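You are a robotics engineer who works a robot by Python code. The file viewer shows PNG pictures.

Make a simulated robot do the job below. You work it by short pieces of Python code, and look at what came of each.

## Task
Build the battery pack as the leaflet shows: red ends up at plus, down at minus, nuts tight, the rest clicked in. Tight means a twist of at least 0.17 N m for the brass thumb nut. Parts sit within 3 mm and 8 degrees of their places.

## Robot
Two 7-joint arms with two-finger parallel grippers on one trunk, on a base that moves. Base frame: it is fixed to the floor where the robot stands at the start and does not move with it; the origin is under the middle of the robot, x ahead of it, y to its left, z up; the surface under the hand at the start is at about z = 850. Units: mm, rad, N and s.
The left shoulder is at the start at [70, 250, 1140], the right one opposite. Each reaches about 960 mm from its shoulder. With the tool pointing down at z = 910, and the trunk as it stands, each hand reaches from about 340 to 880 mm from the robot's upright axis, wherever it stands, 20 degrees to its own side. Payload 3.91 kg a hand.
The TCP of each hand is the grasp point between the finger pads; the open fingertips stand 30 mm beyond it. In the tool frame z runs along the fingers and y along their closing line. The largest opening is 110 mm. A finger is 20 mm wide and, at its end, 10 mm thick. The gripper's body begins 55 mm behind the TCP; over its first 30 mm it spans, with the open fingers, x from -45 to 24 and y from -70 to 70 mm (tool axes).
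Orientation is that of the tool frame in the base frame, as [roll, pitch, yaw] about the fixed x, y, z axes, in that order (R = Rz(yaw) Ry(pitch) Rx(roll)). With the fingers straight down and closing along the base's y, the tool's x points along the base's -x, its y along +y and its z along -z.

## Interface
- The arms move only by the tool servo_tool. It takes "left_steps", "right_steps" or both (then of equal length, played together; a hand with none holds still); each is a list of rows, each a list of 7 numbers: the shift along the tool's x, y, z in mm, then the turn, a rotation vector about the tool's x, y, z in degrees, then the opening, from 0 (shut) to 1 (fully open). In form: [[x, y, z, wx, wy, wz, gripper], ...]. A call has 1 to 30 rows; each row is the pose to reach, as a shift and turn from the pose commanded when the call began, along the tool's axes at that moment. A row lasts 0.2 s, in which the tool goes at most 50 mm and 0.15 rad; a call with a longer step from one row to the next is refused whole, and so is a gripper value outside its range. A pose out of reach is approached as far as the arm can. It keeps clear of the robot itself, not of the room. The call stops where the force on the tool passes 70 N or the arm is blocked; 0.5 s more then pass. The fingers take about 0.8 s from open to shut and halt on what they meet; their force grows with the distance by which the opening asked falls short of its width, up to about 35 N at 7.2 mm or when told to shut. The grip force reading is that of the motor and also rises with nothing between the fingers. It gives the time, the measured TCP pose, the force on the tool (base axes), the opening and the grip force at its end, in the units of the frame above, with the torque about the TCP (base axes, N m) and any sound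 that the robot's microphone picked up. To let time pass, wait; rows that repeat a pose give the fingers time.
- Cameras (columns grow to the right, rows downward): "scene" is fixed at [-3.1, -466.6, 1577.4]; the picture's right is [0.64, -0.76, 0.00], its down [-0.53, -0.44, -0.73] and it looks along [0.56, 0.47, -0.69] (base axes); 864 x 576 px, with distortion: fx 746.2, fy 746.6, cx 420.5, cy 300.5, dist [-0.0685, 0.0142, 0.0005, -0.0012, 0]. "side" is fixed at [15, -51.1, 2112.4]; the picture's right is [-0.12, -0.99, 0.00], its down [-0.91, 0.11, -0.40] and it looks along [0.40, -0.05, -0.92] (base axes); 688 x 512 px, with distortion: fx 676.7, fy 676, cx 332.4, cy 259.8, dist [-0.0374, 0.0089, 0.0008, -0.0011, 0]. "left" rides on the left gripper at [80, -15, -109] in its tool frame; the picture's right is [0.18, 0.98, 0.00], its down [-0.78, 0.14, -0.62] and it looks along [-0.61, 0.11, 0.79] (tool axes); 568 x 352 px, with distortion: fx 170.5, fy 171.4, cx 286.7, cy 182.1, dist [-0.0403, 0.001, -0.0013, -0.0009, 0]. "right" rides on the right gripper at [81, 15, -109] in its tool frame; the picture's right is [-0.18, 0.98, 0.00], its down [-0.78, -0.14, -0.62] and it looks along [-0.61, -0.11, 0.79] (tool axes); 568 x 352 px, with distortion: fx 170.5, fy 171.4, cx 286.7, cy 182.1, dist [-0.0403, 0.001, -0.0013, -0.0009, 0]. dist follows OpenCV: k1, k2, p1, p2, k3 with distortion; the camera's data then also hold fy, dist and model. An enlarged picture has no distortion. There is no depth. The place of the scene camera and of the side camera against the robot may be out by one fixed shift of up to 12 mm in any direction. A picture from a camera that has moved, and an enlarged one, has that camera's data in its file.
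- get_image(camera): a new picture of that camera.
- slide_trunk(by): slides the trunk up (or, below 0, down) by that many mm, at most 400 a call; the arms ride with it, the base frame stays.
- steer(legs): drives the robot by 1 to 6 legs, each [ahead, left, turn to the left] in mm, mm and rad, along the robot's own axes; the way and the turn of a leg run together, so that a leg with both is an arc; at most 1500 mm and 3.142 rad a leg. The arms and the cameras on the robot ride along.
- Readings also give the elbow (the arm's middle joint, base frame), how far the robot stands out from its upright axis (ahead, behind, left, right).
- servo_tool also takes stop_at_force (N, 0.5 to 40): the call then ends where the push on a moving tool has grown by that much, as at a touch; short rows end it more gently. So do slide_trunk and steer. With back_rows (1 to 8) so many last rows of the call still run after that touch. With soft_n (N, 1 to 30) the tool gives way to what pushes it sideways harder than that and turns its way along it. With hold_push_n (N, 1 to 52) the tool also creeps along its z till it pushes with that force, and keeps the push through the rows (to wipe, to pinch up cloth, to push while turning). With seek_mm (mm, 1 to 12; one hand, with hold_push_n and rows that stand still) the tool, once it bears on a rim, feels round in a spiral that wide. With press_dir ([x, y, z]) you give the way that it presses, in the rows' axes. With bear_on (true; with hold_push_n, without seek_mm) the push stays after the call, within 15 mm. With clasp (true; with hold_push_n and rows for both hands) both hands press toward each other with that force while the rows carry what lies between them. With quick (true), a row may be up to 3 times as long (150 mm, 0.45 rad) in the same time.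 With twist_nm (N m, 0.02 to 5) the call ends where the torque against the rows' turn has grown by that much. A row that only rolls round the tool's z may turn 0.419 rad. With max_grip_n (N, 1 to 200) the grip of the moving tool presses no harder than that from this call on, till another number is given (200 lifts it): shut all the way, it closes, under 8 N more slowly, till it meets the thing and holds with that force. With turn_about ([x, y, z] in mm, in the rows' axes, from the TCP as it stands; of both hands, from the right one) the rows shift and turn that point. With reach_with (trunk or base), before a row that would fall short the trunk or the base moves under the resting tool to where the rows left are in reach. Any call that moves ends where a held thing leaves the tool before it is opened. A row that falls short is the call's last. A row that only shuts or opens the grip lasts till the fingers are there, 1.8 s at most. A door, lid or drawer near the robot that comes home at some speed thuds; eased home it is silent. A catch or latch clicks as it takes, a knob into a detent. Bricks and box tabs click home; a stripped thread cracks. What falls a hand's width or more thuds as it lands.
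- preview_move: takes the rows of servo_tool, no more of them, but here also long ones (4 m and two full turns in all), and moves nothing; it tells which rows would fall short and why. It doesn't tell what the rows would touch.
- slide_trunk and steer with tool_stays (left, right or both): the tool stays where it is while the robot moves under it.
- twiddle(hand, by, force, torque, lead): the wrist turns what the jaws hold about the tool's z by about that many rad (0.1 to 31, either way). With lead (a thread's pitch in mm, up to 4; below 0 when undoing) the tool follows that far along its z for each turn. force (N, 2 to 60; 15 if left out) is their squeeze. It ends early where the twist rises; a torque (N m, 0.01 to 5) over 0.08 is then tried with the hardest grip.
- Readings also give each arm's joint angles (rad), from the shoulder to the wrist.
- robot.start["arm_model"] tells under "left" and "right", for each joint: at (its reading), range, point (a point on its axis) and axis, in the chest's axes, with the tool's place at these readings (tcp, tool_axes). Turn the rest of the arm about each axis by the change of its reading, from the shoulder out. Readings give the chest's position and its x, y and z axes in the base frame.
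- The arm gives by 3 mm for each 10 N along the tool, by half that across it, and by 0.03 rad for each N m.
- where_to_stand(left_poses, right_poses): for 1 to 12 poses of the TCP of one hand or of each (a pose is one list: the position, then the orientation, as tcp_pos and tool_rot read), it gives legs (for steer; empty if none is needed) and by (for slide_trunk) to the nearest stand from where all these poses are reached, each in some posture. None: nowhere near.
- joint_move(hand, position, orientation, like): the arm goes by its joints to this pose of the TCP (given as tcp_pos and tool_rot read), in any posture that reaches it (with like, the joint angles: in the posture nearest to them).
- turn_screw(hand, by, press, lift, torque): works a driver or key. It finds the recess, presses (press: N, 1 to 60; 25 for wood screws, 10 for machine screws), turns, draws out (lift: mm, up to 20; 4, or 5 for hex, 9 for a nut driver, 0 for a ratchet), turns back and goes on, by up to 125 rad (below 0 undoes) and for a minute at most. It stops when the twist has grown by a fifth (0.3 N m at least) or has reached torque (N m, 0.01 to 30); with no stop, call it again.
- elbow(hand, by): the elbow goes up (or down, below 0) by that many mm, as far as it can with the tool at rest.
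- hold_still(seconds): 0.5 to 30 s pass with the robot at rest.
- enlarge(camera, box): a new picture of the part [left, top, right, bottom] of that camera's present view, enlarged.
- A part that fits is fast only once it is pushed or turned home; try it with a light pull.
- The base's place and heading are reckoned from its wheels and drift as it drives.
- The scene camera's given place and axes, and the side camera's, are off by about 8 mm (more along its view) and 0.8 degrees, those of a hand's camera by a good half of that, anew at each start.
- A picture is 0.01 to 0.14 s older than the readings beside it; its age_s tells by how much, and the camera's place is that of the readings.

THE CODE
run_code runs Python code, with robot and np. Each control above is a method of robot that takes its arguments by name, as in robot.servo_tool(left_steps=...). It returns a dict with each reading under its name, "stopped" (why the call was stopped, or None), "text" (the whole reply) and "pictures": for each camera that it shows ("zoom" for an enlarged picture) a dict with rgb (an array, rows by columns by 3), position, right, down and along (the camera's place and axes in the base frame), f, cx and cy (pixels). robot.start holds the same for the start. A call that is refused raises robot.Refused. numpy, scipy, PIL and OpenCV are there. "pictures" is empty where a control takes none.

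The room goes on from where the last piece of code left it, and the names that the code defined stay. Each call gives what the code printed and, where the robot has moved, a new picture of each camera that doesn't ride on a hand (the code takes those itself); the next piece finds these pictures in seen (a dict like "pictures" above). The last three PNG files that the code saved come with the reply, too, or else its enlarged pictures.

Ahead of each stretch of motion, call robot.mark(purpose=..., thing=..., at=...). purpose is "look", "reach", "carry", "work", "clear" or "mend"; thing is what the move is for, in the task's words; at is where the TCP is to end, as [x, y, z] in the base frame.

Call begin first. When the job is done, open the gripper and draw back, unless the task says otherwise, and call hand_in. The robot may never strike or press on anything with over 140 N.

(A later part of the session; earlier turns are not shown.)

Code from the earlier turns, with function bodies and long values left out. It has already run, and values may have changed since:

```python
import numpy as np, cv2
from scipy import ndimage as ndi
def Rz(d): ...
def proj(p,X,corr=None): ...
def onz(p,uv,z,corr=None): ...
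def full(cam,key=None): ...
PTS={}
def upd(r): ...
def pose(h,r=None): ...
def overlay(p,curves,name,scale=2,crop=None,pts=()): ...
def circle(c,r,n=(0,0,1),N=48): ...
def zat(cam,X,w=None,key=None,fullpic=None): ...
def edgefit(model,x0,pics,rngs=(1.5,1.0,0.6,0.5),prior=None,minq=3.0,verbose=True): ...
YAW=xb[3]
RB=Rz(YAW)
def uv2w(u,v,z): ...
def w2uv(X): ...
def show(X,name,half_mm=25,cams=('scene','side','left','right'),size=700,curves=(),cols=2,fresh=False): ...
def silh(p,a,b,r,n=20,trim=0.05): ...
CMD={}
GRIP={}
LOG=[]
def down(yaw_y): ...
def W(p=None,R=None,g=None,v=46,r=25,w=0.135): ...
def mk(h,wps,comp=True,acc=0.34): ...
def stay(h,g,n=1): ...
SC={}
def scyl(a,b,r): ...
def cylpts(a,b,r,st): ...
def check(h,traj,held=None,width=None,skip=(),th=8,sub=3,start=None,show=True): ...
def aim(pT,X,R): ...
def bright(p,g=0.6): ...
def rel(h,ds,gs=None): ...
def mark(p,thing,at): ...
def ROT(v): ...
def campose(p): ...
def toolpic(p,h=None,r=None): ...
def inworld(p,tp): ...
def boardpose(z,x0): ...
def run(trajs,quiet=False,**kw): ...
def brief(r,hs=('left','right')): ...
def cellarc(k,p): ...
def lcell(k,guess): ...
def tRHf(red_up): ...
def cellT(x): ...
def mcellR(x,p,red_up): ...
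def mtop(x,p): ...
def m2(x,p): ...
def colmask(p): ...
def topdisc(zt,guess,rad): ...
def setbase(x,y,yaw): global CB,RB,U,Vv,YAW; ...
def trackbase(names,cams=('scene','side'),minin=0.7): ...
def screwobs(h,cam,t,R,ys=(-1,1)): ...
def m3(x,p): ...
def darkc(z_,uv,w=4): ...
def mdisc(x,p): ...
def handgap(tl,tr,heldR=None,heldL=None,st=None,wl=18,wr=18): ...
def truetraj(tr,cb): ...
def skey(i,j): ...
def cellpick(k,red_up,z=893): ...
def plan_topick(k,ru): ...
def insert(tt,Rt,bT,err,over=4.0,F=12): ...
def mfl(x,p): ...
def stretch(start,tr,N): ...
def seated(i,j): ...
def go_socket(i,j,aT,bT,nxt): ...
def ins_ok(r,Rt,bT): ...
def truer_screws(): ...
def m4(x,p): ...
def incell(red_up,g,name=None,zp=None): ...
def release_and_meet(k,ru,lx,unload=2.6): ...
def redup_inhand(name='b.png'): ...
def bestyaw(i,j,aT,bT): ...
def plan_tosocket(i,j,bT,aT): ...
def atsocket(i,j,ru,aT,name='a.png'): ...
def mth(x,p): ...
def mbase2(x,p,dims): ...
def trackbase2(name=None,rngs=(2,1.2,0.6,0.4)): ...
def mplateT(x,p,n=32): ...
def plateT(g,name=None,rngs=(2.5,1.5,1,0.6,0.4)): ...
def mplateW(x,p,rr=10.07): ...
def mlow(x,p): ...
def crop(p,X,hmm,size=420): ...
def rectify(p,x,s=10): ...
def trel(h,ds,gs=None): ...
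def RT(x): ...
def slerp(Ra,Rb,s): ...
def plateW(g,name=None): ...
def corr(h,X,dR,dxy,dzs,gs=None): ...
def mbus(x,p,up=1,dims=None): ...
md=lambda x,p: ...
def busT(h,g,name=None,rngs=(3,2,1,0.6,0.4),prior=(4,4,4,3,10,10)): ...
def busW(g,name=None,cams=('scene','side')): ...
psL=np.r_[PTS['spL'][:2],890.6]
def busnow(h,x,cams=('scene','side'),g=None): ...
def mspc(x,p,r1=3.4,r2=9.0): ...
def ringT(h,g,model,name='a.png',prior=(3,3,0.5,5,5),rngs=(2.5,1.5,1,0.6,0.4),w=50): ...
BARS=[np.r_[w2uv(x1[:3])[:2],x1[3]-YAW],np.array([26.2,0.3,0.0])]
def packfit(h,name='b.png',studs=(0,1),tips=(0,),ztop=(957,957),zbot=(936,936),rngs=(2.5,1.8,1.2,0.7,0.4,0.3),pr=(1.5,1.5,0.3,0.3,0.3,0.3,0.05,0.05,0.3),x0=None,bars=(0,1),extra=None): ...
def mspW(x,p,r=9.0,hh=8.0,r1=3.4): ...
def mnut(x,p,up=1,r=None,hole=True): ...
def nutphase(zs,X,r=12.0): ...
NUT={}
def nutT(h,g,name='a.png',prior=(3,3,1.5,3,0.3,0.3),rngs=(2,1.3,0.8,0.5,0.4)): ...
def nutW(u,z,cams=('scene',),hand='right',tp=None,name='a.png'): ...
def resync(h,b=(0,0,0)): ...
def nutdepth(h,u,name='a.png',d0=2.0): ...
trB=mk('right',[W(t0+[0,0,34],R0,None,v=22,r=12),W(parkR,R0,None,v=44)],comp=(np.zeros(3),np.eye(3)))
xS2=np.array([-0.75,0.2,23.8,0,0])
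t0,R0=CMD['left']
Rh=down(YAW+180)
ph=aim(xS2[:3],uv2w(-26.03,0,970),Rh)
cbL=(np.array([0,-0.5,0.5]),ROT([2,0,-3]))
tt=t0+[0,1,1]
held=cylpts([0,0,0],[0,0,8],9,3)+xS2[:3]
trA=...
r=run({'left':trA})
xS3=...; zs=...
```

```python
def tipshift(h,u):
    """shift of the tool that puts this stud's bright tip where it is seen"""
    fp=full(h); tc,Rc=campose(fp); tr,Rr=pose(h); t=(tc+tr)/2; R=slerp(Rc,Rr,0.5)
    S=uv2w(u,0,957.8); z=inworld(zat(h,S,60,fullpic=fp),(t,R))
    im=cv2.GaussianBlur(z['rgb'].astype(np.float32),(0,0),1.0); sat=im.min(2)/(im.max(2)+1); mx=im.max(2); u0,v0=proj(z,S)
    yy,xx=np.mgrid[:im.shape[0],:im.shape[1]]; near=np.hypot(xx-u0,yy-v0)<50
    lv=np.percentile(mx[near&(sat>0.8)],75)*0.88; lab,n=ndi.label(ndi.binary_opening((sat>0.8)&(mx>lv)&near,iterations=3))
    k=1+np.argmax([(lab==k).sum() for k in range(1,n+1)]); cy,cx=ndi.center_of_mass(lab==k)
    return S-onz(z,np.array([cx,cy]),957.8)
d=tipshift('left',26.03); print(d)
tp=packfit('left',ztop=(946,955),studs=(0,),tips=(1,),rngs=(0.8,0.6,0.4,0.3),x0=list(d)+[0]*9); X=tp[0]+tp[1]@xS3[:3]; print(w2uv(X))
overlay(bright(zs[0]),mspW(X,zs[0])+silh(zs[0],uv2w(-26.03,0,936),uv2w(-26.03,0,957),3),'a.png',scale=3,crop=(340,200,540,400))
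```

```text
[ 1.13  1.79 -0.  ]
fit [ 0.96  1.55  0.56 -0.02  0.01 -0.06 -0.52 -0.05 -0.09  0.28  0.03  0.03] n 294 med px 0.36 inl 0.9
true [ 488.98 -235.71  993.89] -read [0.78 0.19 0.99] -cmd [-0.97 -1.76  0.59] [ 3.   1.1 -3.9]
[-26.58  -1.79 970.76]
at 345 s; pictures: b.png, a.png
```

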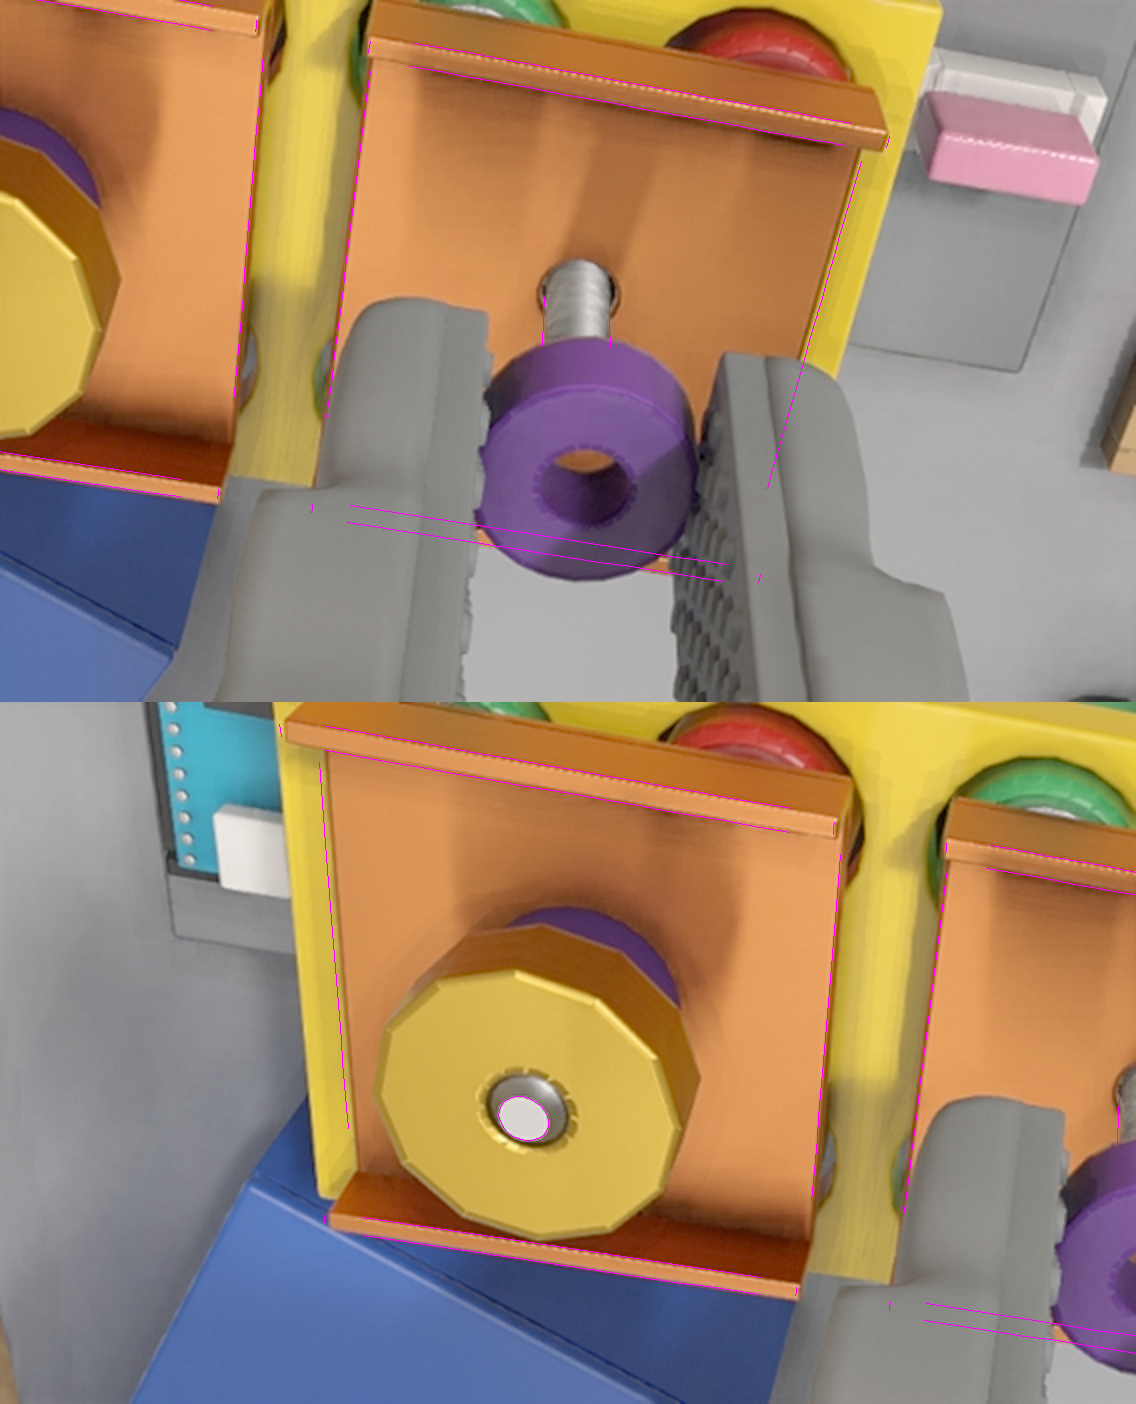

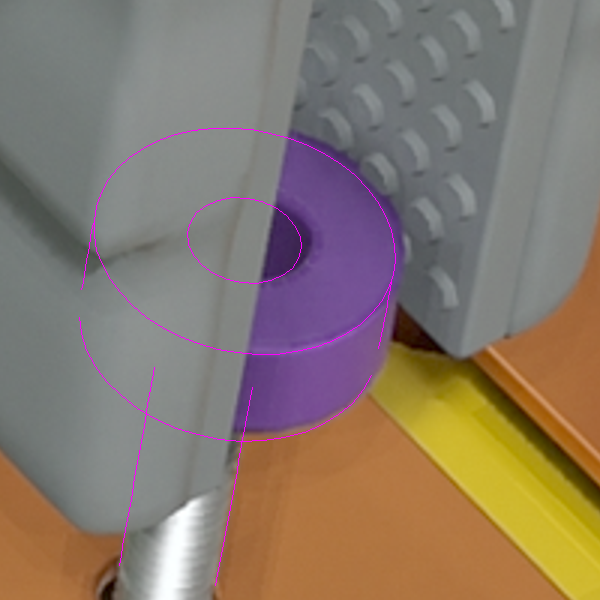

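```python
dxy=(RB@[0.25,1.2,0])[:2]
r=run({'left':corr('left',X,Rz(0),dxy,[-1.5,-3.3])},stop_at_force=2.5)
def spnow(h,u,xs,other):
    d=tipshift(h,other); k=0 if u<0 else 1
    tp=packfit(h,ztop=(944,944),studs=(k,),tips=(1-k,),rngs=(0.8,0.6,0.4,0.3),x0=list(d)+[0]*9,name=None); X=tp[0]+tp[1]@xs[:3]; print(w2uv(X))
    z=zat('scene',X); overlay(bright(z),mspW(X,z)+silh(z,uv2w(u,0,936),uv2w(u,0,957),3),'a.png',scale=3,crop=(340,200,540,400)); return X
X=spnow('left',-26.03,xS3,26.03)
```

```text
left t [ 489.9 -235.6  989.5] bias [-0.65 -2.72 -0.5 ] [ 4.7  1.8 -5.4] F [0.3, -0.1, 0.4] T [-0.02, 0.02, 0.03] op 17.0 gf 13.5 q [ 1.7 -0.2 -1.6  1.3 -1.5  1.6 -0.3]
t=345.6 []
fit [ 0.05  1.52  0.17 -0.04  0.02  0.05 -0.07  0.01 -0.24  0.29 -0.01 -0.03] n 297 med px 0.34 inl 0.96
true [ 489.8  -234.92  989.72] -read [-0.1   0.68  0.22] -cmd [-0.76 -2.04 -0.28] [ 3.1  0.7 -5. ]
[-26.04  -0.78 966.59]
at 346 s; pictures: scene, side, a.png
```

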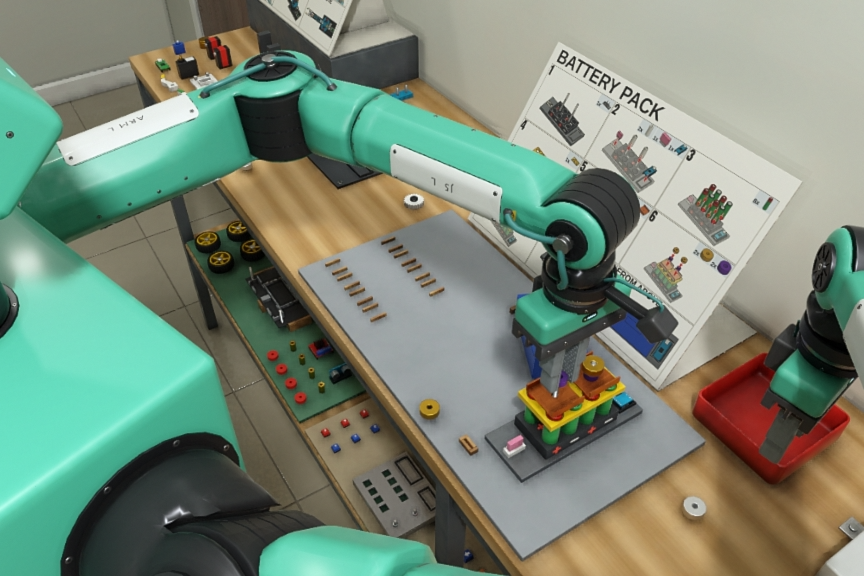

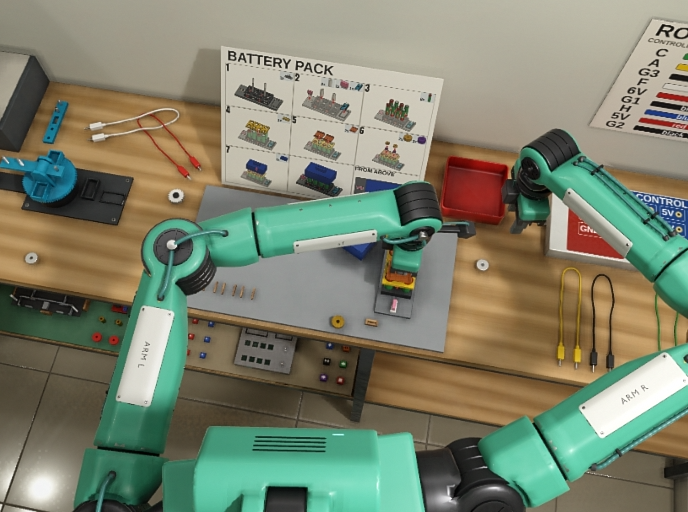

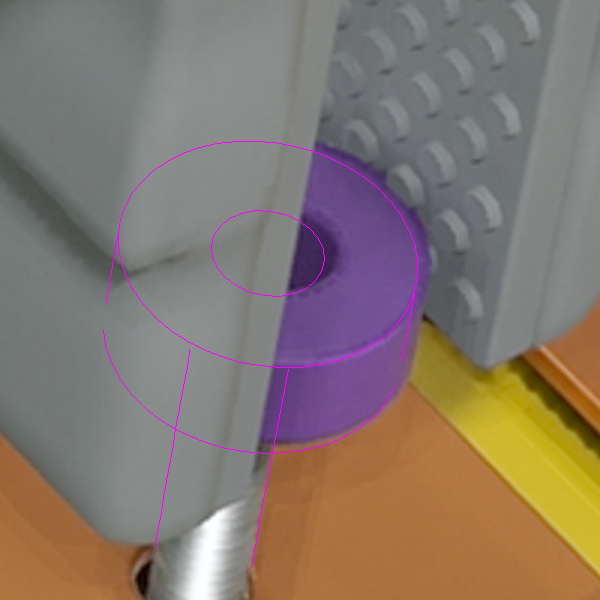

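```python
dxy=(RB@[-0.2,0.6,0])[:2]
tr=corr('left',X,Rz(0),dxy,[-1.2,-3.5,-8,-13,-18,-21.5,-23.5,-25])
tr=[(t-(RB@[0,0.9,0])*np.clip((i-2)/3,0,1),R,g) for i,(t,R,g) in enumerate(tr)]
z0=pose('left')[0][2]
r=run({'left':tr},stop_at_force=4); print('went down',z0-pose('left')[0][2])
X=spnow('left',-26.03,xS3,26.03)
```

```text
left t [ 490.4 -234.   965.3] bias [ 0.13 -0.9   0.3 ] [ 4.7  1.8 -5.4] F [0.1, 1.3, -0.5] T [0.04, 0.03, -0.01] op 17.0 gf 13.7 q [ 1.6 -0.2 -1.6  1.3 -1.5  1.6 -0.3]
t=347.5 []
went down 24.200000000000045
fit [-0.37  0.6  -0.01 -0.06  0.13 -0.01 -0.13 -0.02 -0.22  0.28 -0.   -0.01] n 255 med px 0.38 inl 0.95
true [ 490.53 -233.88  965.38] -read [0.13 0.12 0.08] -cmd [ 0.26 -0.77  0.38] [ 3.2  1.4 -4.2]
[-25.68   0.43 942.26]
at 348 s; pictures: scene, side, a.png
```

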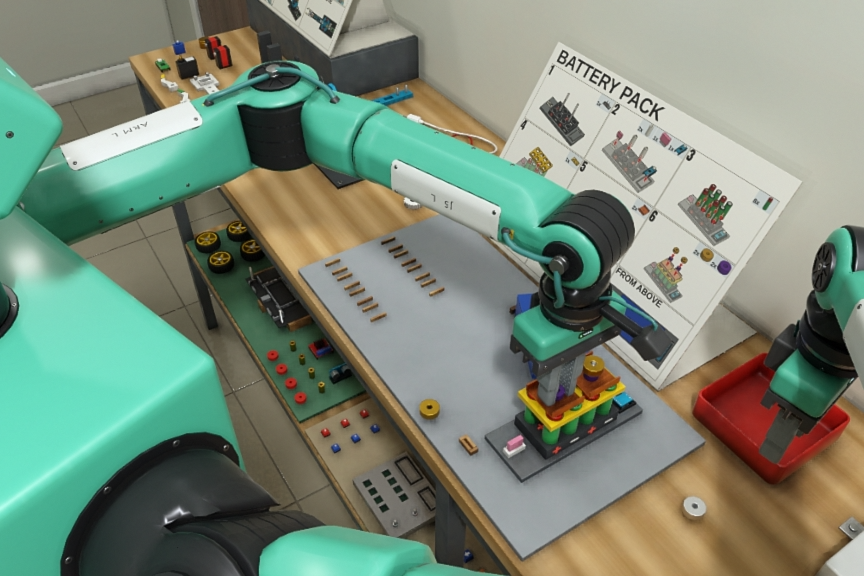

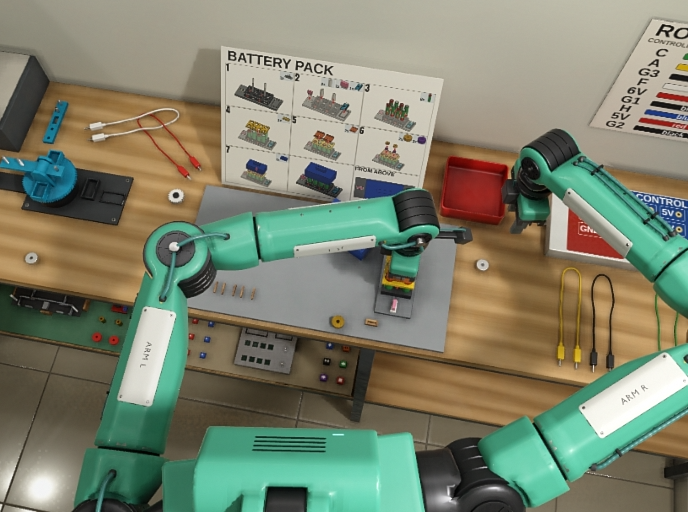

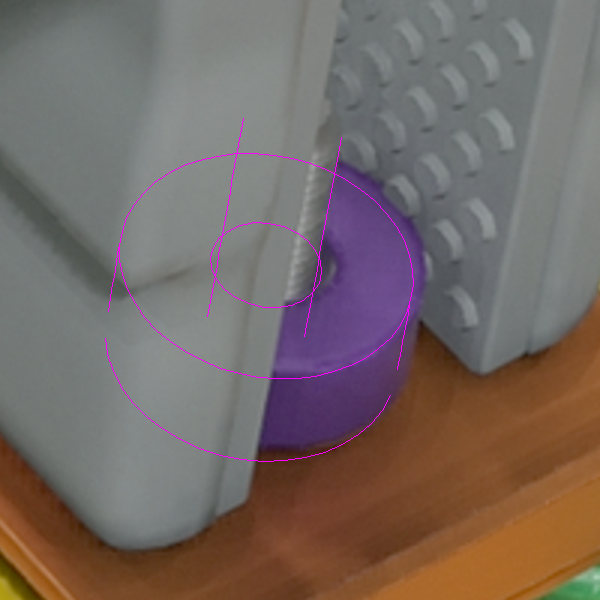

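```python
SC['spL']=scyl(uv2w(-26.03,0,934.4),uv2w(-26.03,0,942.4),9)
t0,R0=CMD['left']; pnL=np.r_[NUT['nutL'][:2],892.8]; RnL=down(NUT['nutL'][3]+150)
cbL=(np.array([0.2,1.0,0]),ROT([3,1,-4])); tt=t0+[0.2,-0.8,0.3]
G0=GRIP['left']; GRIP['left']=26
trA=mk('left',[W(tt+[0,0,33],R0,26,v=22,r=10),W(pnL*0.55+tt*0.45+[0,0,72],RnL,36,v=44,r=30),W(pnL+[0,0,45],RnL,36,v=40,r=18),W(pnL+[0,0,15],RnL,36,v=20)],comp=cbL)
GRIP['left']=G0
print(len(trA)); c1=check('left',truetraj(trA,cbL),start=(tt,R0,26))
check('left',[(pnL,RnL,36)],start=(pnL+[0,0,16],RnL,36))
```

```text
9
clear left 9 rows: [((-4.7, 0), ('fing', 'busL')), ((3.6, 0), ('fing', 'spL')), ((4.7, 0), ('fing', 'c_k0l')), ((4.7, 0), ('fing', 'c_k0r')), ((4.7, 0), ('fing', 'c_k1l')), ((4.7, 0), ('fing', 'c_k1r')), ((5.8, 0), ('fing', 'busR')), ((6.6, 8), ('fing', 'nutL')), ((8.0, 2), ('fing', 'stud1'))]
clear left 1 rows: [((2.8, 0), ('fing', 'mat')), ((5.3, 0), ('fing', 'nutL'))]
at 348 s; pictures: none, as the robot has not moved
```

```python
mark('clear','second spacer',tt); r=run({'left':stay('left',26,1)},quiet=True); print(r['stopped'],r['left_opening'])
def nutT2(h,g,name='a.png'):
    m_=lambda x,p: mnut(x[:6],p,r=x[6],hole=False)
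    return ringT(h,list(g)+[12.05],m_,name,prior=(3,3,0.02,3,0.05,0.05,0.05),rngs=(2,1.3,0.8,0.5,0.4),w=55)
if r['left_opening']>22:
    mark('reach','second brass thumb nut',pnL)
    r=run({'left':trA})
    if not r['stopped']:
        t,R=pose('left'); g=np.r_[(NUT['nutL'][:3]-t)@R,0,0,0]; print(g); xN=nutT2('left',g)
        i=show(uv2w(-26,0,942),'b.png',half_mm=35,cams=('scene','side'),fresh=True,size=560,curves=[circle(uv2w(-26.03,0,942.4),9),circle(uv2w(-26.03,0,957.8),2)])
```

```text
None 25.9
left t [ 425.5 -107.9  908.1] bias [ 0.9  -0.62  0.3 ] [ 1.1 -2.2 -2.8] F [0.1, 0.5, 0.1] T [0.02, -0.02, -0.02] op 36.1 gf 0.1 q [ 1.6  0.1 -1.7  1.8 -1.6  1.5 -0.1]
t=350.4 []
[-1.41  1.24 34.41  0.    0.    0.  ]
fit [-2.3   1.27 34.41  0.51 -0.   -0.   11.86] n 70 med px 0.29 inl 0.96
at 350 s; pictures: scene, side, a.png, b.png
```

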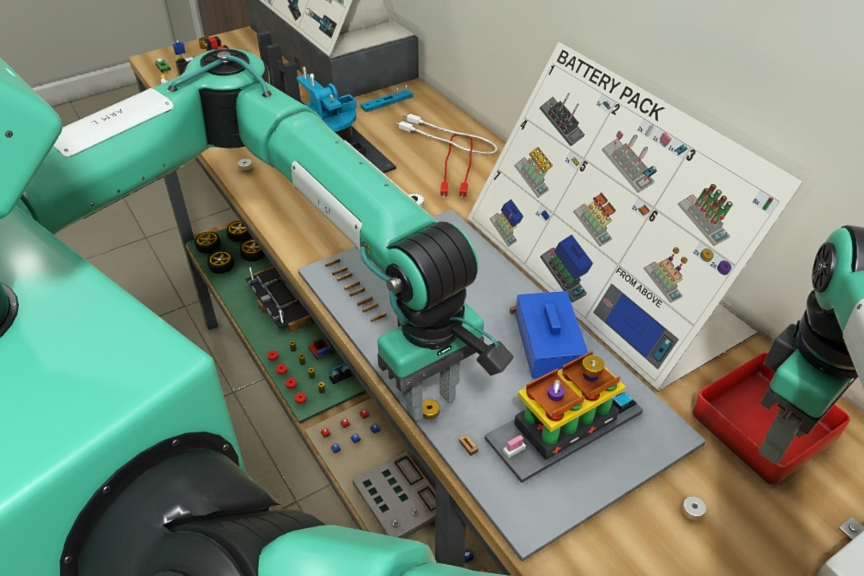

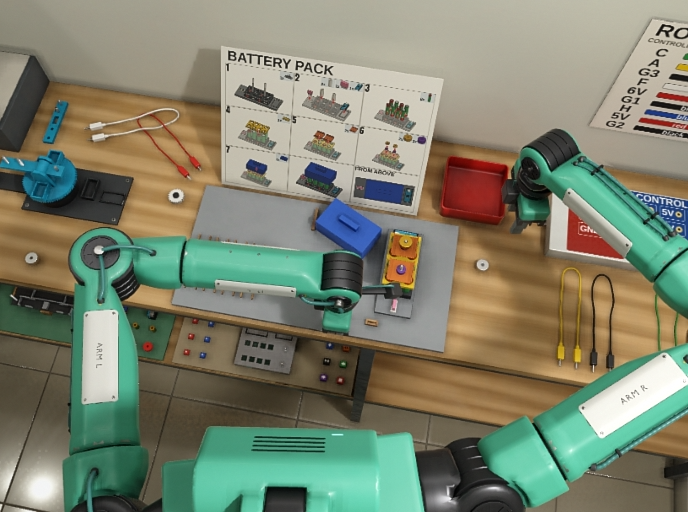

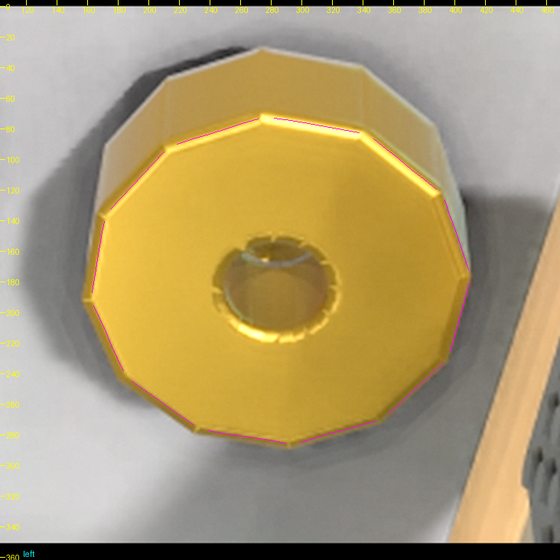

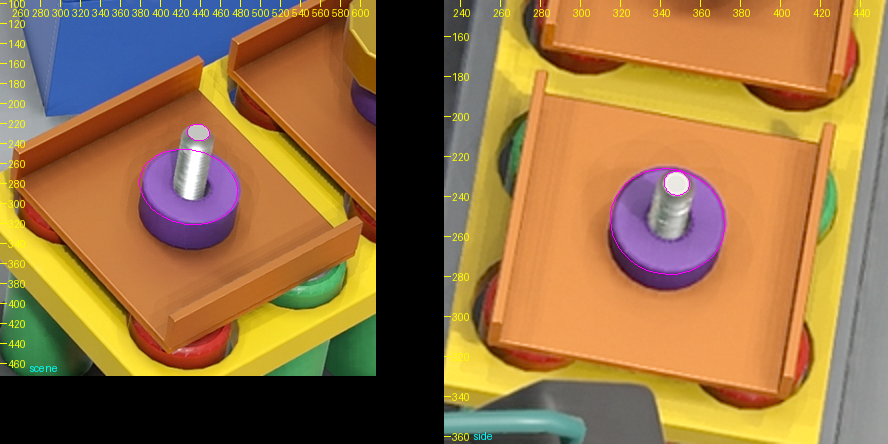

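```python
r=run({'left':trel('left',[[-1.2,0.9,4.5],[-1.5,1.2,11],[-1.5,1.2,14.4],[-1.5,1.2,14.4],[-1.5,1.2,14.4]],[36,36,36,0,0])},max_grip_n=18)
if not r['stopped']:
    t,R=pose('left'); g=np.r_[(NUT['nutL'][:3]-t)@R,0,0,0]; print(g); g[1]=0
    xN=nutT2('left',g)
```

```text
left t [ 424.7 -106.2  892.7] bias [ 0.84 -0.64 -0.69] [ 5.7 -0.4 -1.8] F [-0.1, -0.2, 0.5] T [0.05, -0.02, -0.02] op 23.0 gf 16.4 q [ 1.6  0.1 -1.7  1.8 -1.6  1.5 -0.1]
t=352.3 []
[ 0.11 -0.1  19.02  0.    0.    0.  ]
fit [-0.2   0.32 19.02  1.5  -0.    0.   11.65] n 71 med px 0.64 inl 0.65
at 352 s; pictures: scene, side, a.png
```

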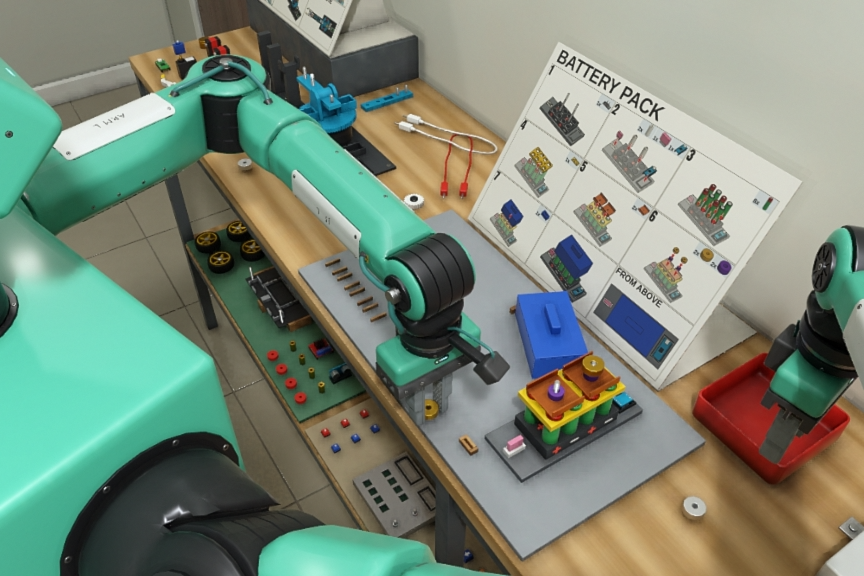

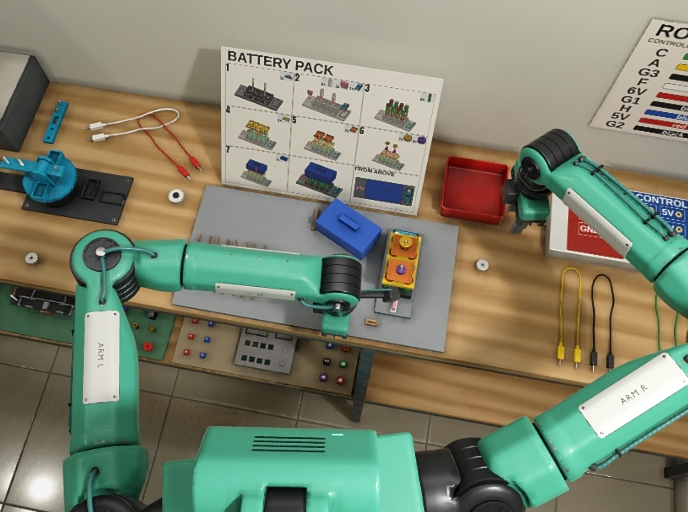

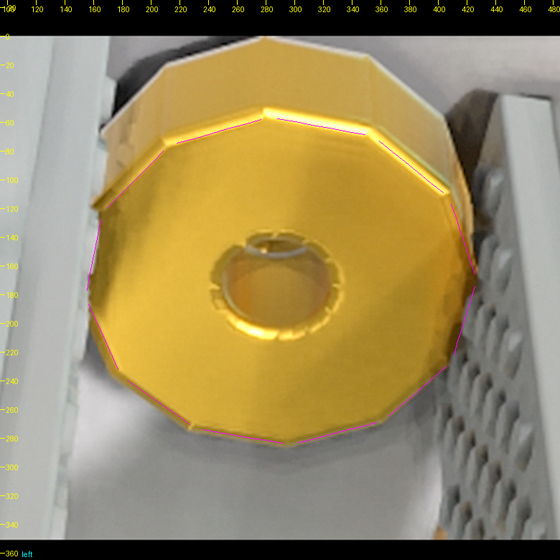

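```python
xN=np.array([0.0,0.0,19.0]); SC.pop('nutL',None); t0,R0=CMD['left']
Rh=RnL; ph=aim(xN,uv2w(-26.03,0,975.3),Rh)
cbL=(np.array([-0.5,-1.2,0]),ROT([3,1,-4])); tt=t0+np.array([0.8,-0.6,-0.7])
held=cylpts([0,0,0],[0,0,14],12.4,3)+xN
pre=rel('left',[[0,0,2],[0,0,10]]); C0=CMD['left']; CMD['left']=(pre[-1][0],pre[-1][1])
trA=pre+mk('left',[W(np.r_[tt[:2]*0.7+ph[:2]*0.3,1003],Rh,None,v=36,r=35),W(ph+[0,0,9],Rh,None,v=32,r=8),W(ph,Rh,None,v=10)],comp=cbL); CMD['left']=C0
print(len(trA)); check('left',truetraj(trA,cbL),held=held,width=24,start=(tt,R0,0))
mark('carry','second brass thumb nut',ph-[0,0,15])
r=run({'left':trA})
def nutnow(h,u,xs,other,name=None):
    d=tipshift(h,other); k=0 if u<0 else 1
    tp=packfit(h,studs=(),tips=(1-k,),rngs=(0.8,0.6,0.4,0.3),x0=list(d)+[0]*9,name=name); X=tp[0]+tp[1]@xs[:3]; print(w2uv(X))
    z=zat('scene',X); hd=np.degrees(np.arctan2(tp[1][1,1],tp[1][0,1]))
    overlay(bright(z),mnut(np.r_[X,hd,0,0],z)+silh(z,uv2w(u,0,943),uv2w(u,0,957),3),'a.png',scale=3,crop=(320,190,560,430)); return X,tp
if not r['stopped']: X,tp=nutnow('left',-26.03,xN,26.03,'b.png')
```

```text
11
clear left 11 rows: [((0.6, 0), ('held', 'mat')), ((3.4, 10), ('held', 'stud1')), ((3.6, 0), ('fing', 'mat'))]
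left t [ 489.6 -230.7  992.6] bias [-0.89  1.77 -1.7 ] [ 3.2  1.6 -3.8] F [0.7, -0.7, -0.5] T [-0.02, 0.0, 0.03] op 23.0 gf 16.4 q [ 1.7 -0.2 -1.6  1.3 -1.5  1.6 -0.3]
t=355.0 []
fit [  0.21  -0.08   2.51 -12.74   0.04  -0.02  -0.8   -0.52  -0.03   0.08  -0.28   0.15] n 258 med px 0.24 inl 0.97
true [ 489.97 -232.5   995.07] -read [ 0.37 -1.8   2.47] -cmd [-0.52 -0.03  0.77] [-11.5   0.6  -4.4]
[-26.32   0.85 976.07]
at 355 s; pictures: scene, side, b.png, a.png
```

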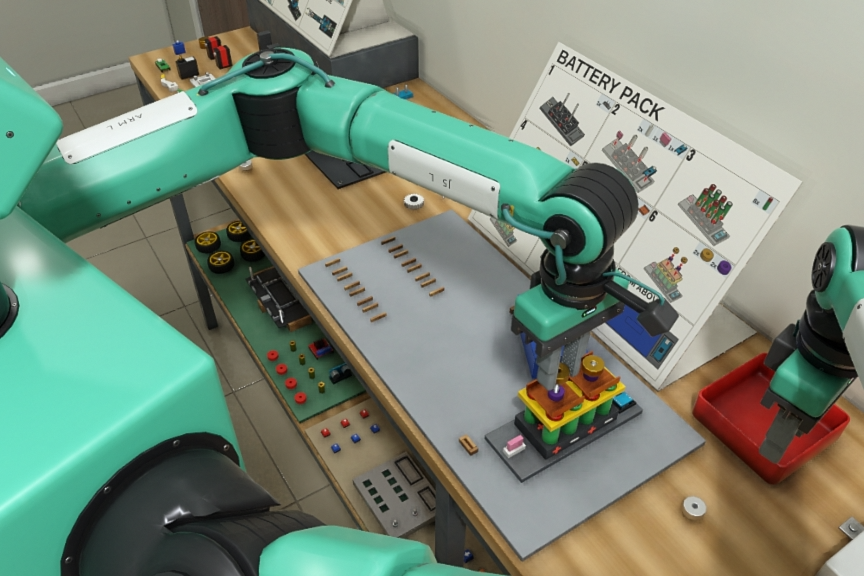

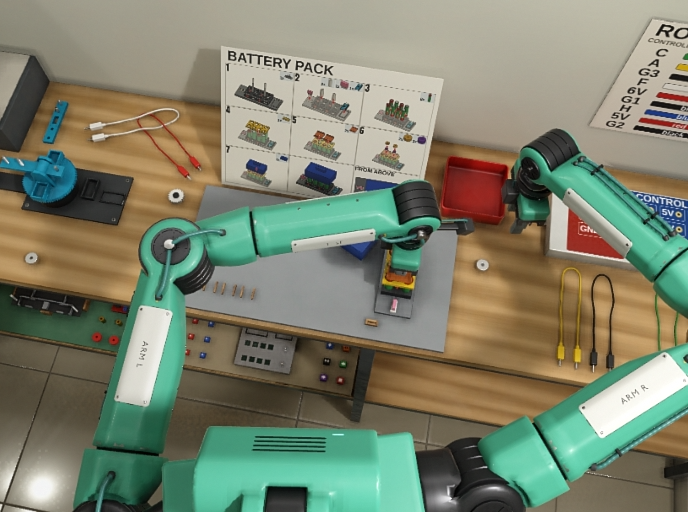

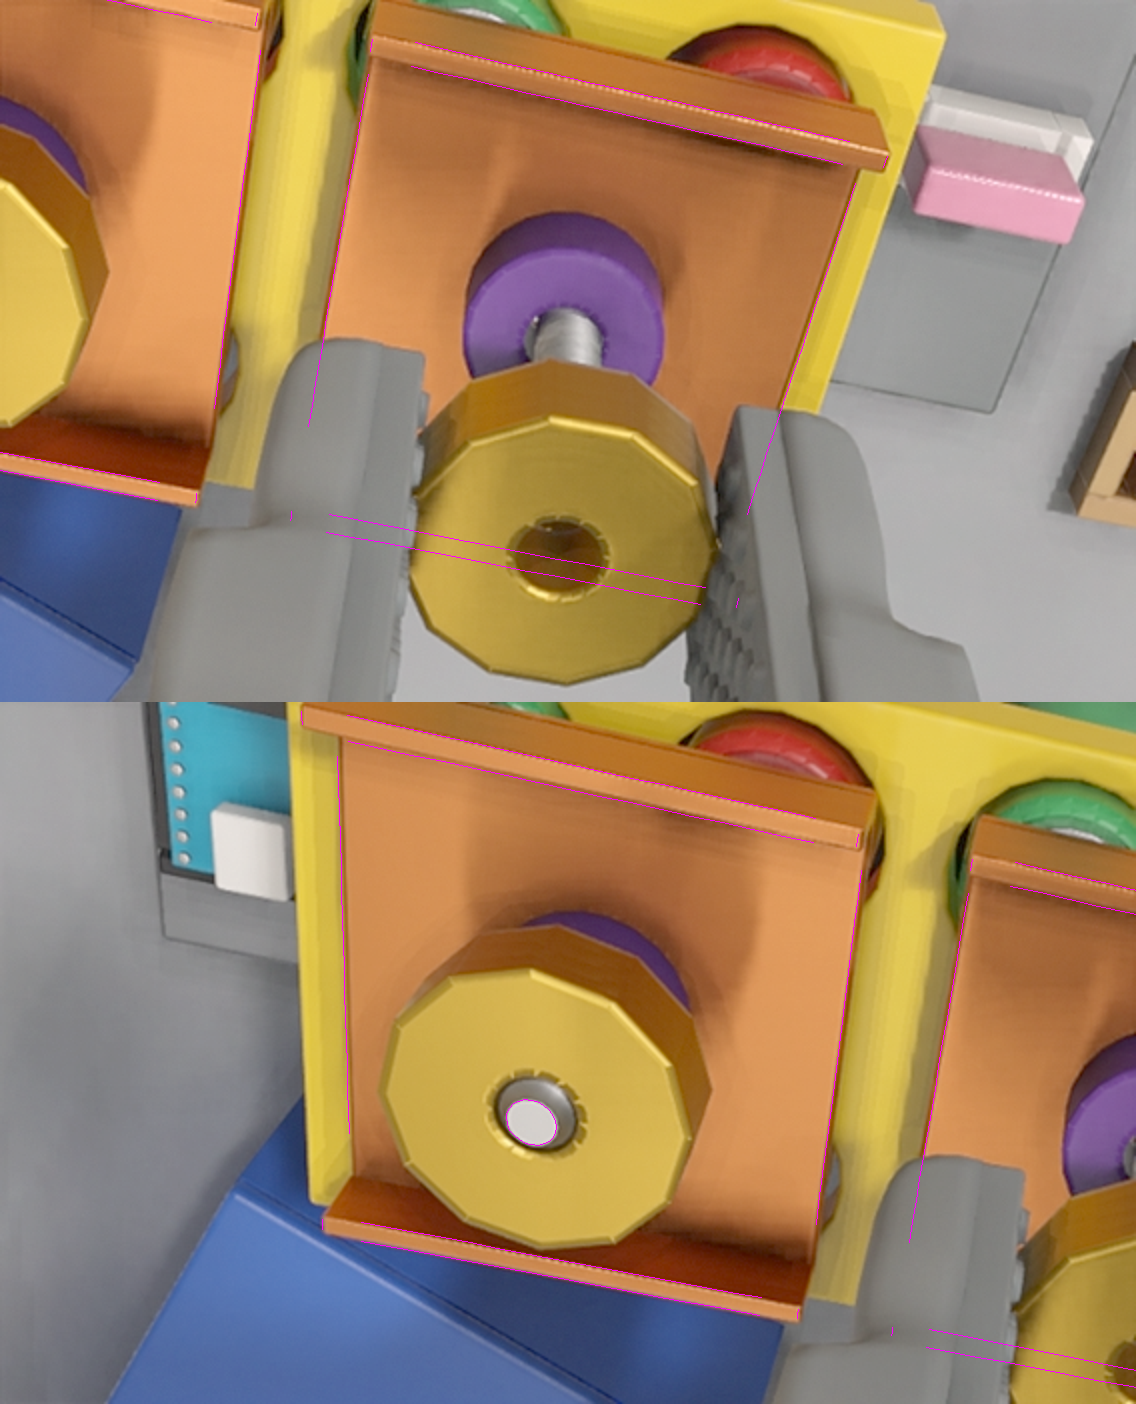

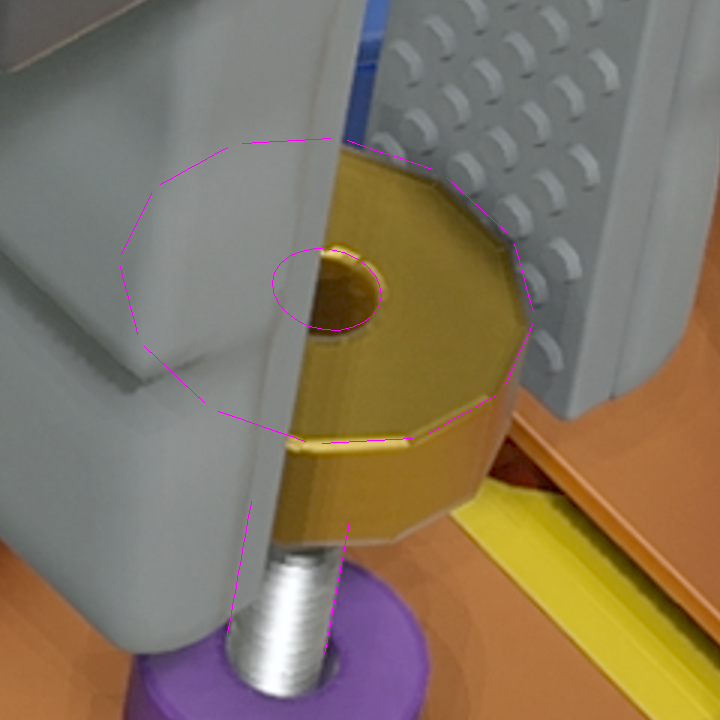

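```python
def packfit3(h,other,dz=0.2):
    fp=full(h); tc,Rc=campose(fp); tr,Rr=pose(h); t=(tc+tr)/2; R=slerp(Rc,Rr,0.5)
    d=tipshift(h,other); zs=[toolpic(zat(h,uv2w(u,0,940),95,fullpic=fp)) for u in(-26,26)]
    def m(x,p):
        tt=t+np.array(x[:3]); f=lambda P:(np.asarray(P)-tt)@R; cv=[f(circle(uv2w(other,0,957.8),2.0,N=40))]
        for k in(0,1):
            c=mbus(np.r_[uv2w(BARS[k][0],BARS[k][1],934.45),YAW+BARS[k][2],0,0],p); cv+=[f(q) for q in c[1:]]
        return cv
    x=edgefit(m,list(d),zs,rngs=(0.8,0.6,0.4,0.3),prior=[1.5,1.5,0.5]); tt=t+x[:3]; print('true',tt,'-read',tt-tr,'-cmd',tt-CMD[h][0]); return tt,R
def nutnow(h,u,xs,other):
    tp=packfit3(h,other); X=tp[0]+tp[1]@xs[:3]; print('hand',w2uv(X))
    z=zat('scene',X); hd=np.degrees(np.arctan2(tp[1][1,1],tp[1][0,1]))
    m=lambda x,p: mnut(np.r_[x[0],x[1],X[2],hd,0,0],p,r=11.85)
    x=edgefit(m,list(X[:2]),[z],rngs=(1.0,0.6,0.4),prior=[1,1]); print('scene at that height',w2uv(np.r_[x[:2],X[2]]))
    overlay(bright(z),mnut(np.r_[X,hd,0,0],z)+silh(z,uv2w(u,0,943),uv2w(u,0,957),3),'a.png',scale=3,crop=(320,190,560,430)); return X,tp
X,tp=nutnow('left',-26.03,xN,26.03)
```

```text
fit [0.86 0.18 1.19] n 277 med px 0.61 inl 0.8
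true [ 490.62 -232.24  993.75] -read [ 1.02 -1.54  1.15] -cmd [ 0.13  0.23 -0.55]
hand [-25.85   1.53 974.75]
fit [ 490.55 -232.37] n 58 med px 0.55 inl 0.81
scene at that height [-25.9    1.41 974.75]
at 355 s; pictures: a.png
```

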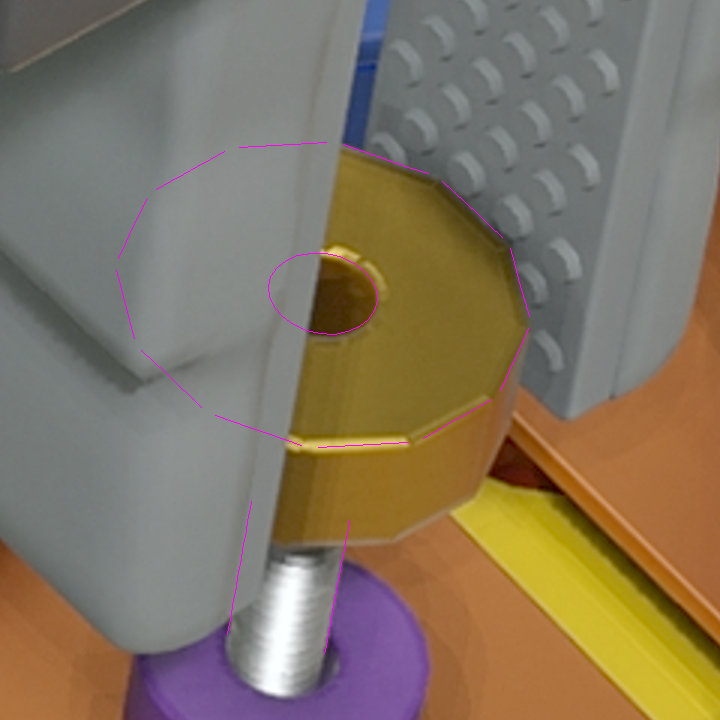

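```python
dxy=(RB@[-0.15,-1.35,0])[:2]; z0=pose('left')[0][2]
r=run({'left':corr('left',X,Rz(0),dxy,[-0.8,-2.2,-4.2,-7,-10,-12.5,-14.5,-16.5])},stop_at_force=3.5)
print('went down',z0-pose('left')[0][2])
X,tp=nutnow('left',-26.03,xN,26.03); a=nutdepth('left',-26.03,'b.png')
```

```text
left t [ 489.  -233.5  979.7] bias [-0.93  0.21 -1.7 ] [ 3.4  2.5 -1.8] F [3.3, 0.6, 0.0] T [-0.03, -0.02, 0.02] op 22.4 gf 16.5 q [ 1.7 -0.2 -1.6  1.3 -1.5  1.6 -0.3]
t=357.3 ["stopped in row 8 (left hand): the force on the tool changed by as much as was asked; the commanded pose now lies on the row's line, as far along as the tool got"]
went down 12.899999999999977
fit [0.28 0.8  0.49] n 250 med px 0.38 inl 0.93
true [ 489.91 -234.21  980.16] -read [ 0.91 -0.71  0.46] -cmd [-0.02 -0.5  -1.24]
hand [-25.94  -0.55 961.16]
fit [ 489.38 -234.06] n 53 med px 0.63 inl 0.85
scene at that height [-26.49  -0.55 961.16]
stud seen at [-25.93  -1.09 957.8 ] nut top 960.01 phase 8.4 r 11.80
at 357 s; pictures: scene, side, a.png, b.png
```

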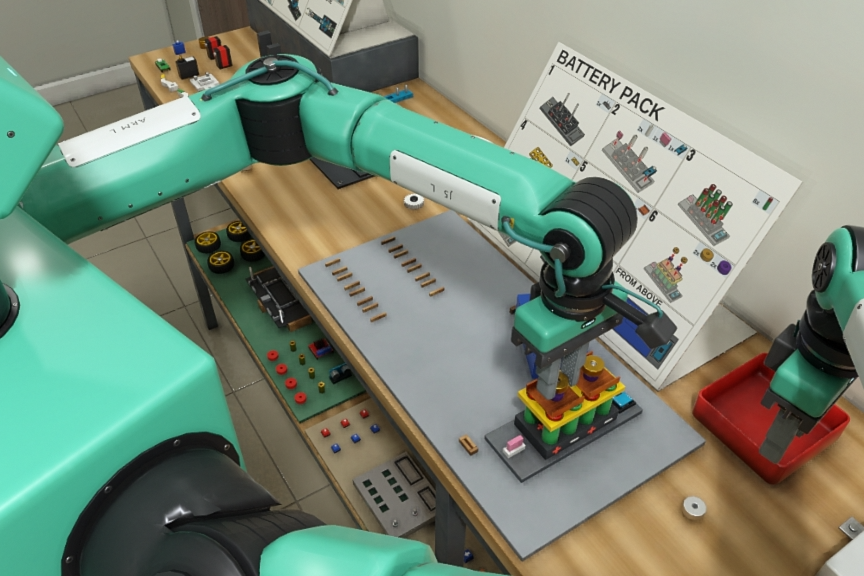

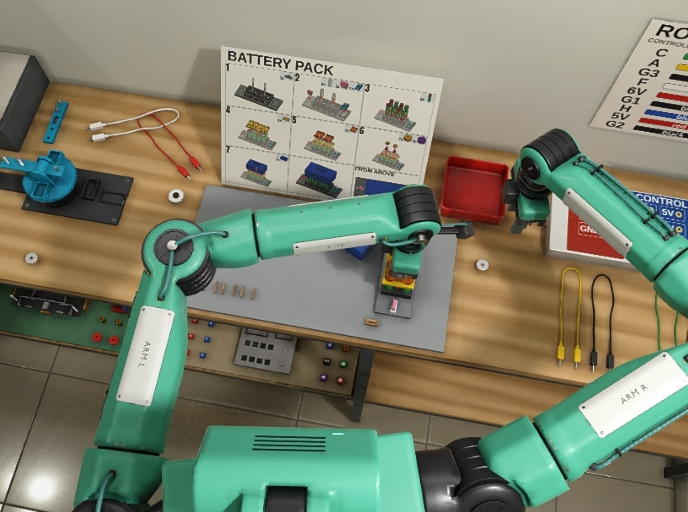

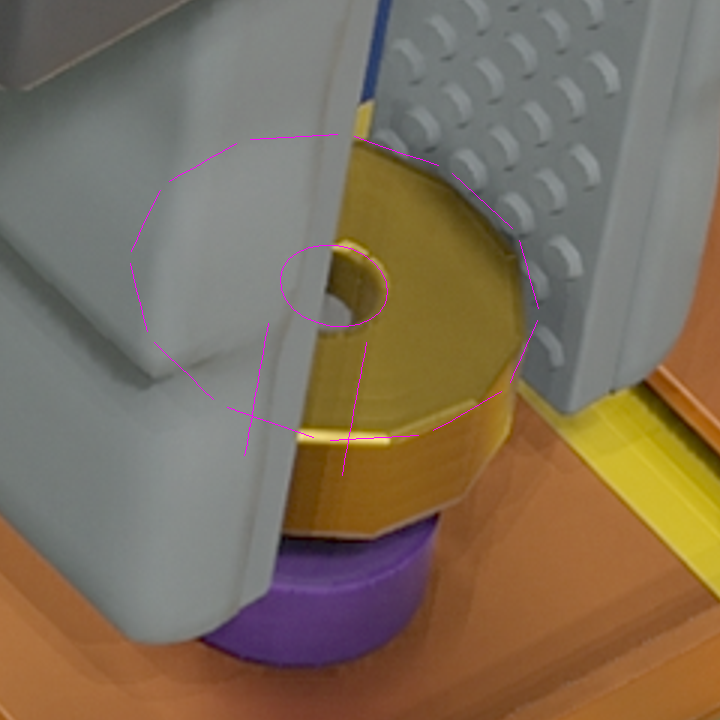

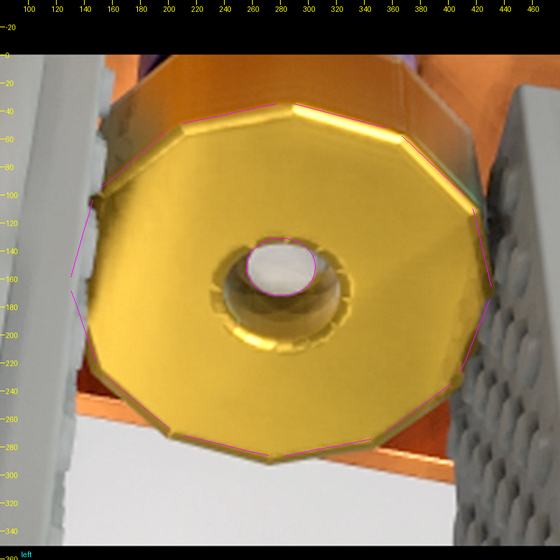

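```python
mark('work','second brass thumb nut',pose('left')[0]-[0,0,4])
r=upd(robot.twiddle(hand='left',by=31,lead=0.8,torque=0.26)); LOG.append(r['text']); resync('left')
print('\n'.join(l for l in r['text'].split('\n') if not l.startswith('right')))
a=nutdepth('left',-26.03)
```

```text
time: 420.8
left_tcp_pos: [488.8, -233.5, 975.6]
left_tool_rot: [-3.133, -0.007, 2.155]
left_wrist_force: [0.4, -0.2, -0.6]
left_mean force: [0.19, -0.44, 0.1]
left_ft_torque: [0.03, 0.0, 0.01]
left_opening: 35.4
left_grasp_force: 0.0
left_joint angles: [1.637, -0.234, -1.559, 1.3, -1.501, 1.585, -2.594]
left_elbow: [452.7, 136.5, 1161.4]
trunk travel left (down, up): [-572.0, 368.0]
robot x, y, heading: [1.3, -0.7, -0.002]
stands out: [607.0, 290.0, 319.0, 691.0]
chest position: [4.0, -3.2, 1135.3]
chest axes: [[1.0, 0.0, -0.0038], [0.0, 1.0, 0.0025], [0.0038, -0.0025, 1.0]]
fingers rolled: 21.118
strokes: 8
stud seen at [-26.77   0.74 957.8 ] nut top 957.28 phase 26.2 r 12.06
at 421 s; pictures: scene, side, a.png
```

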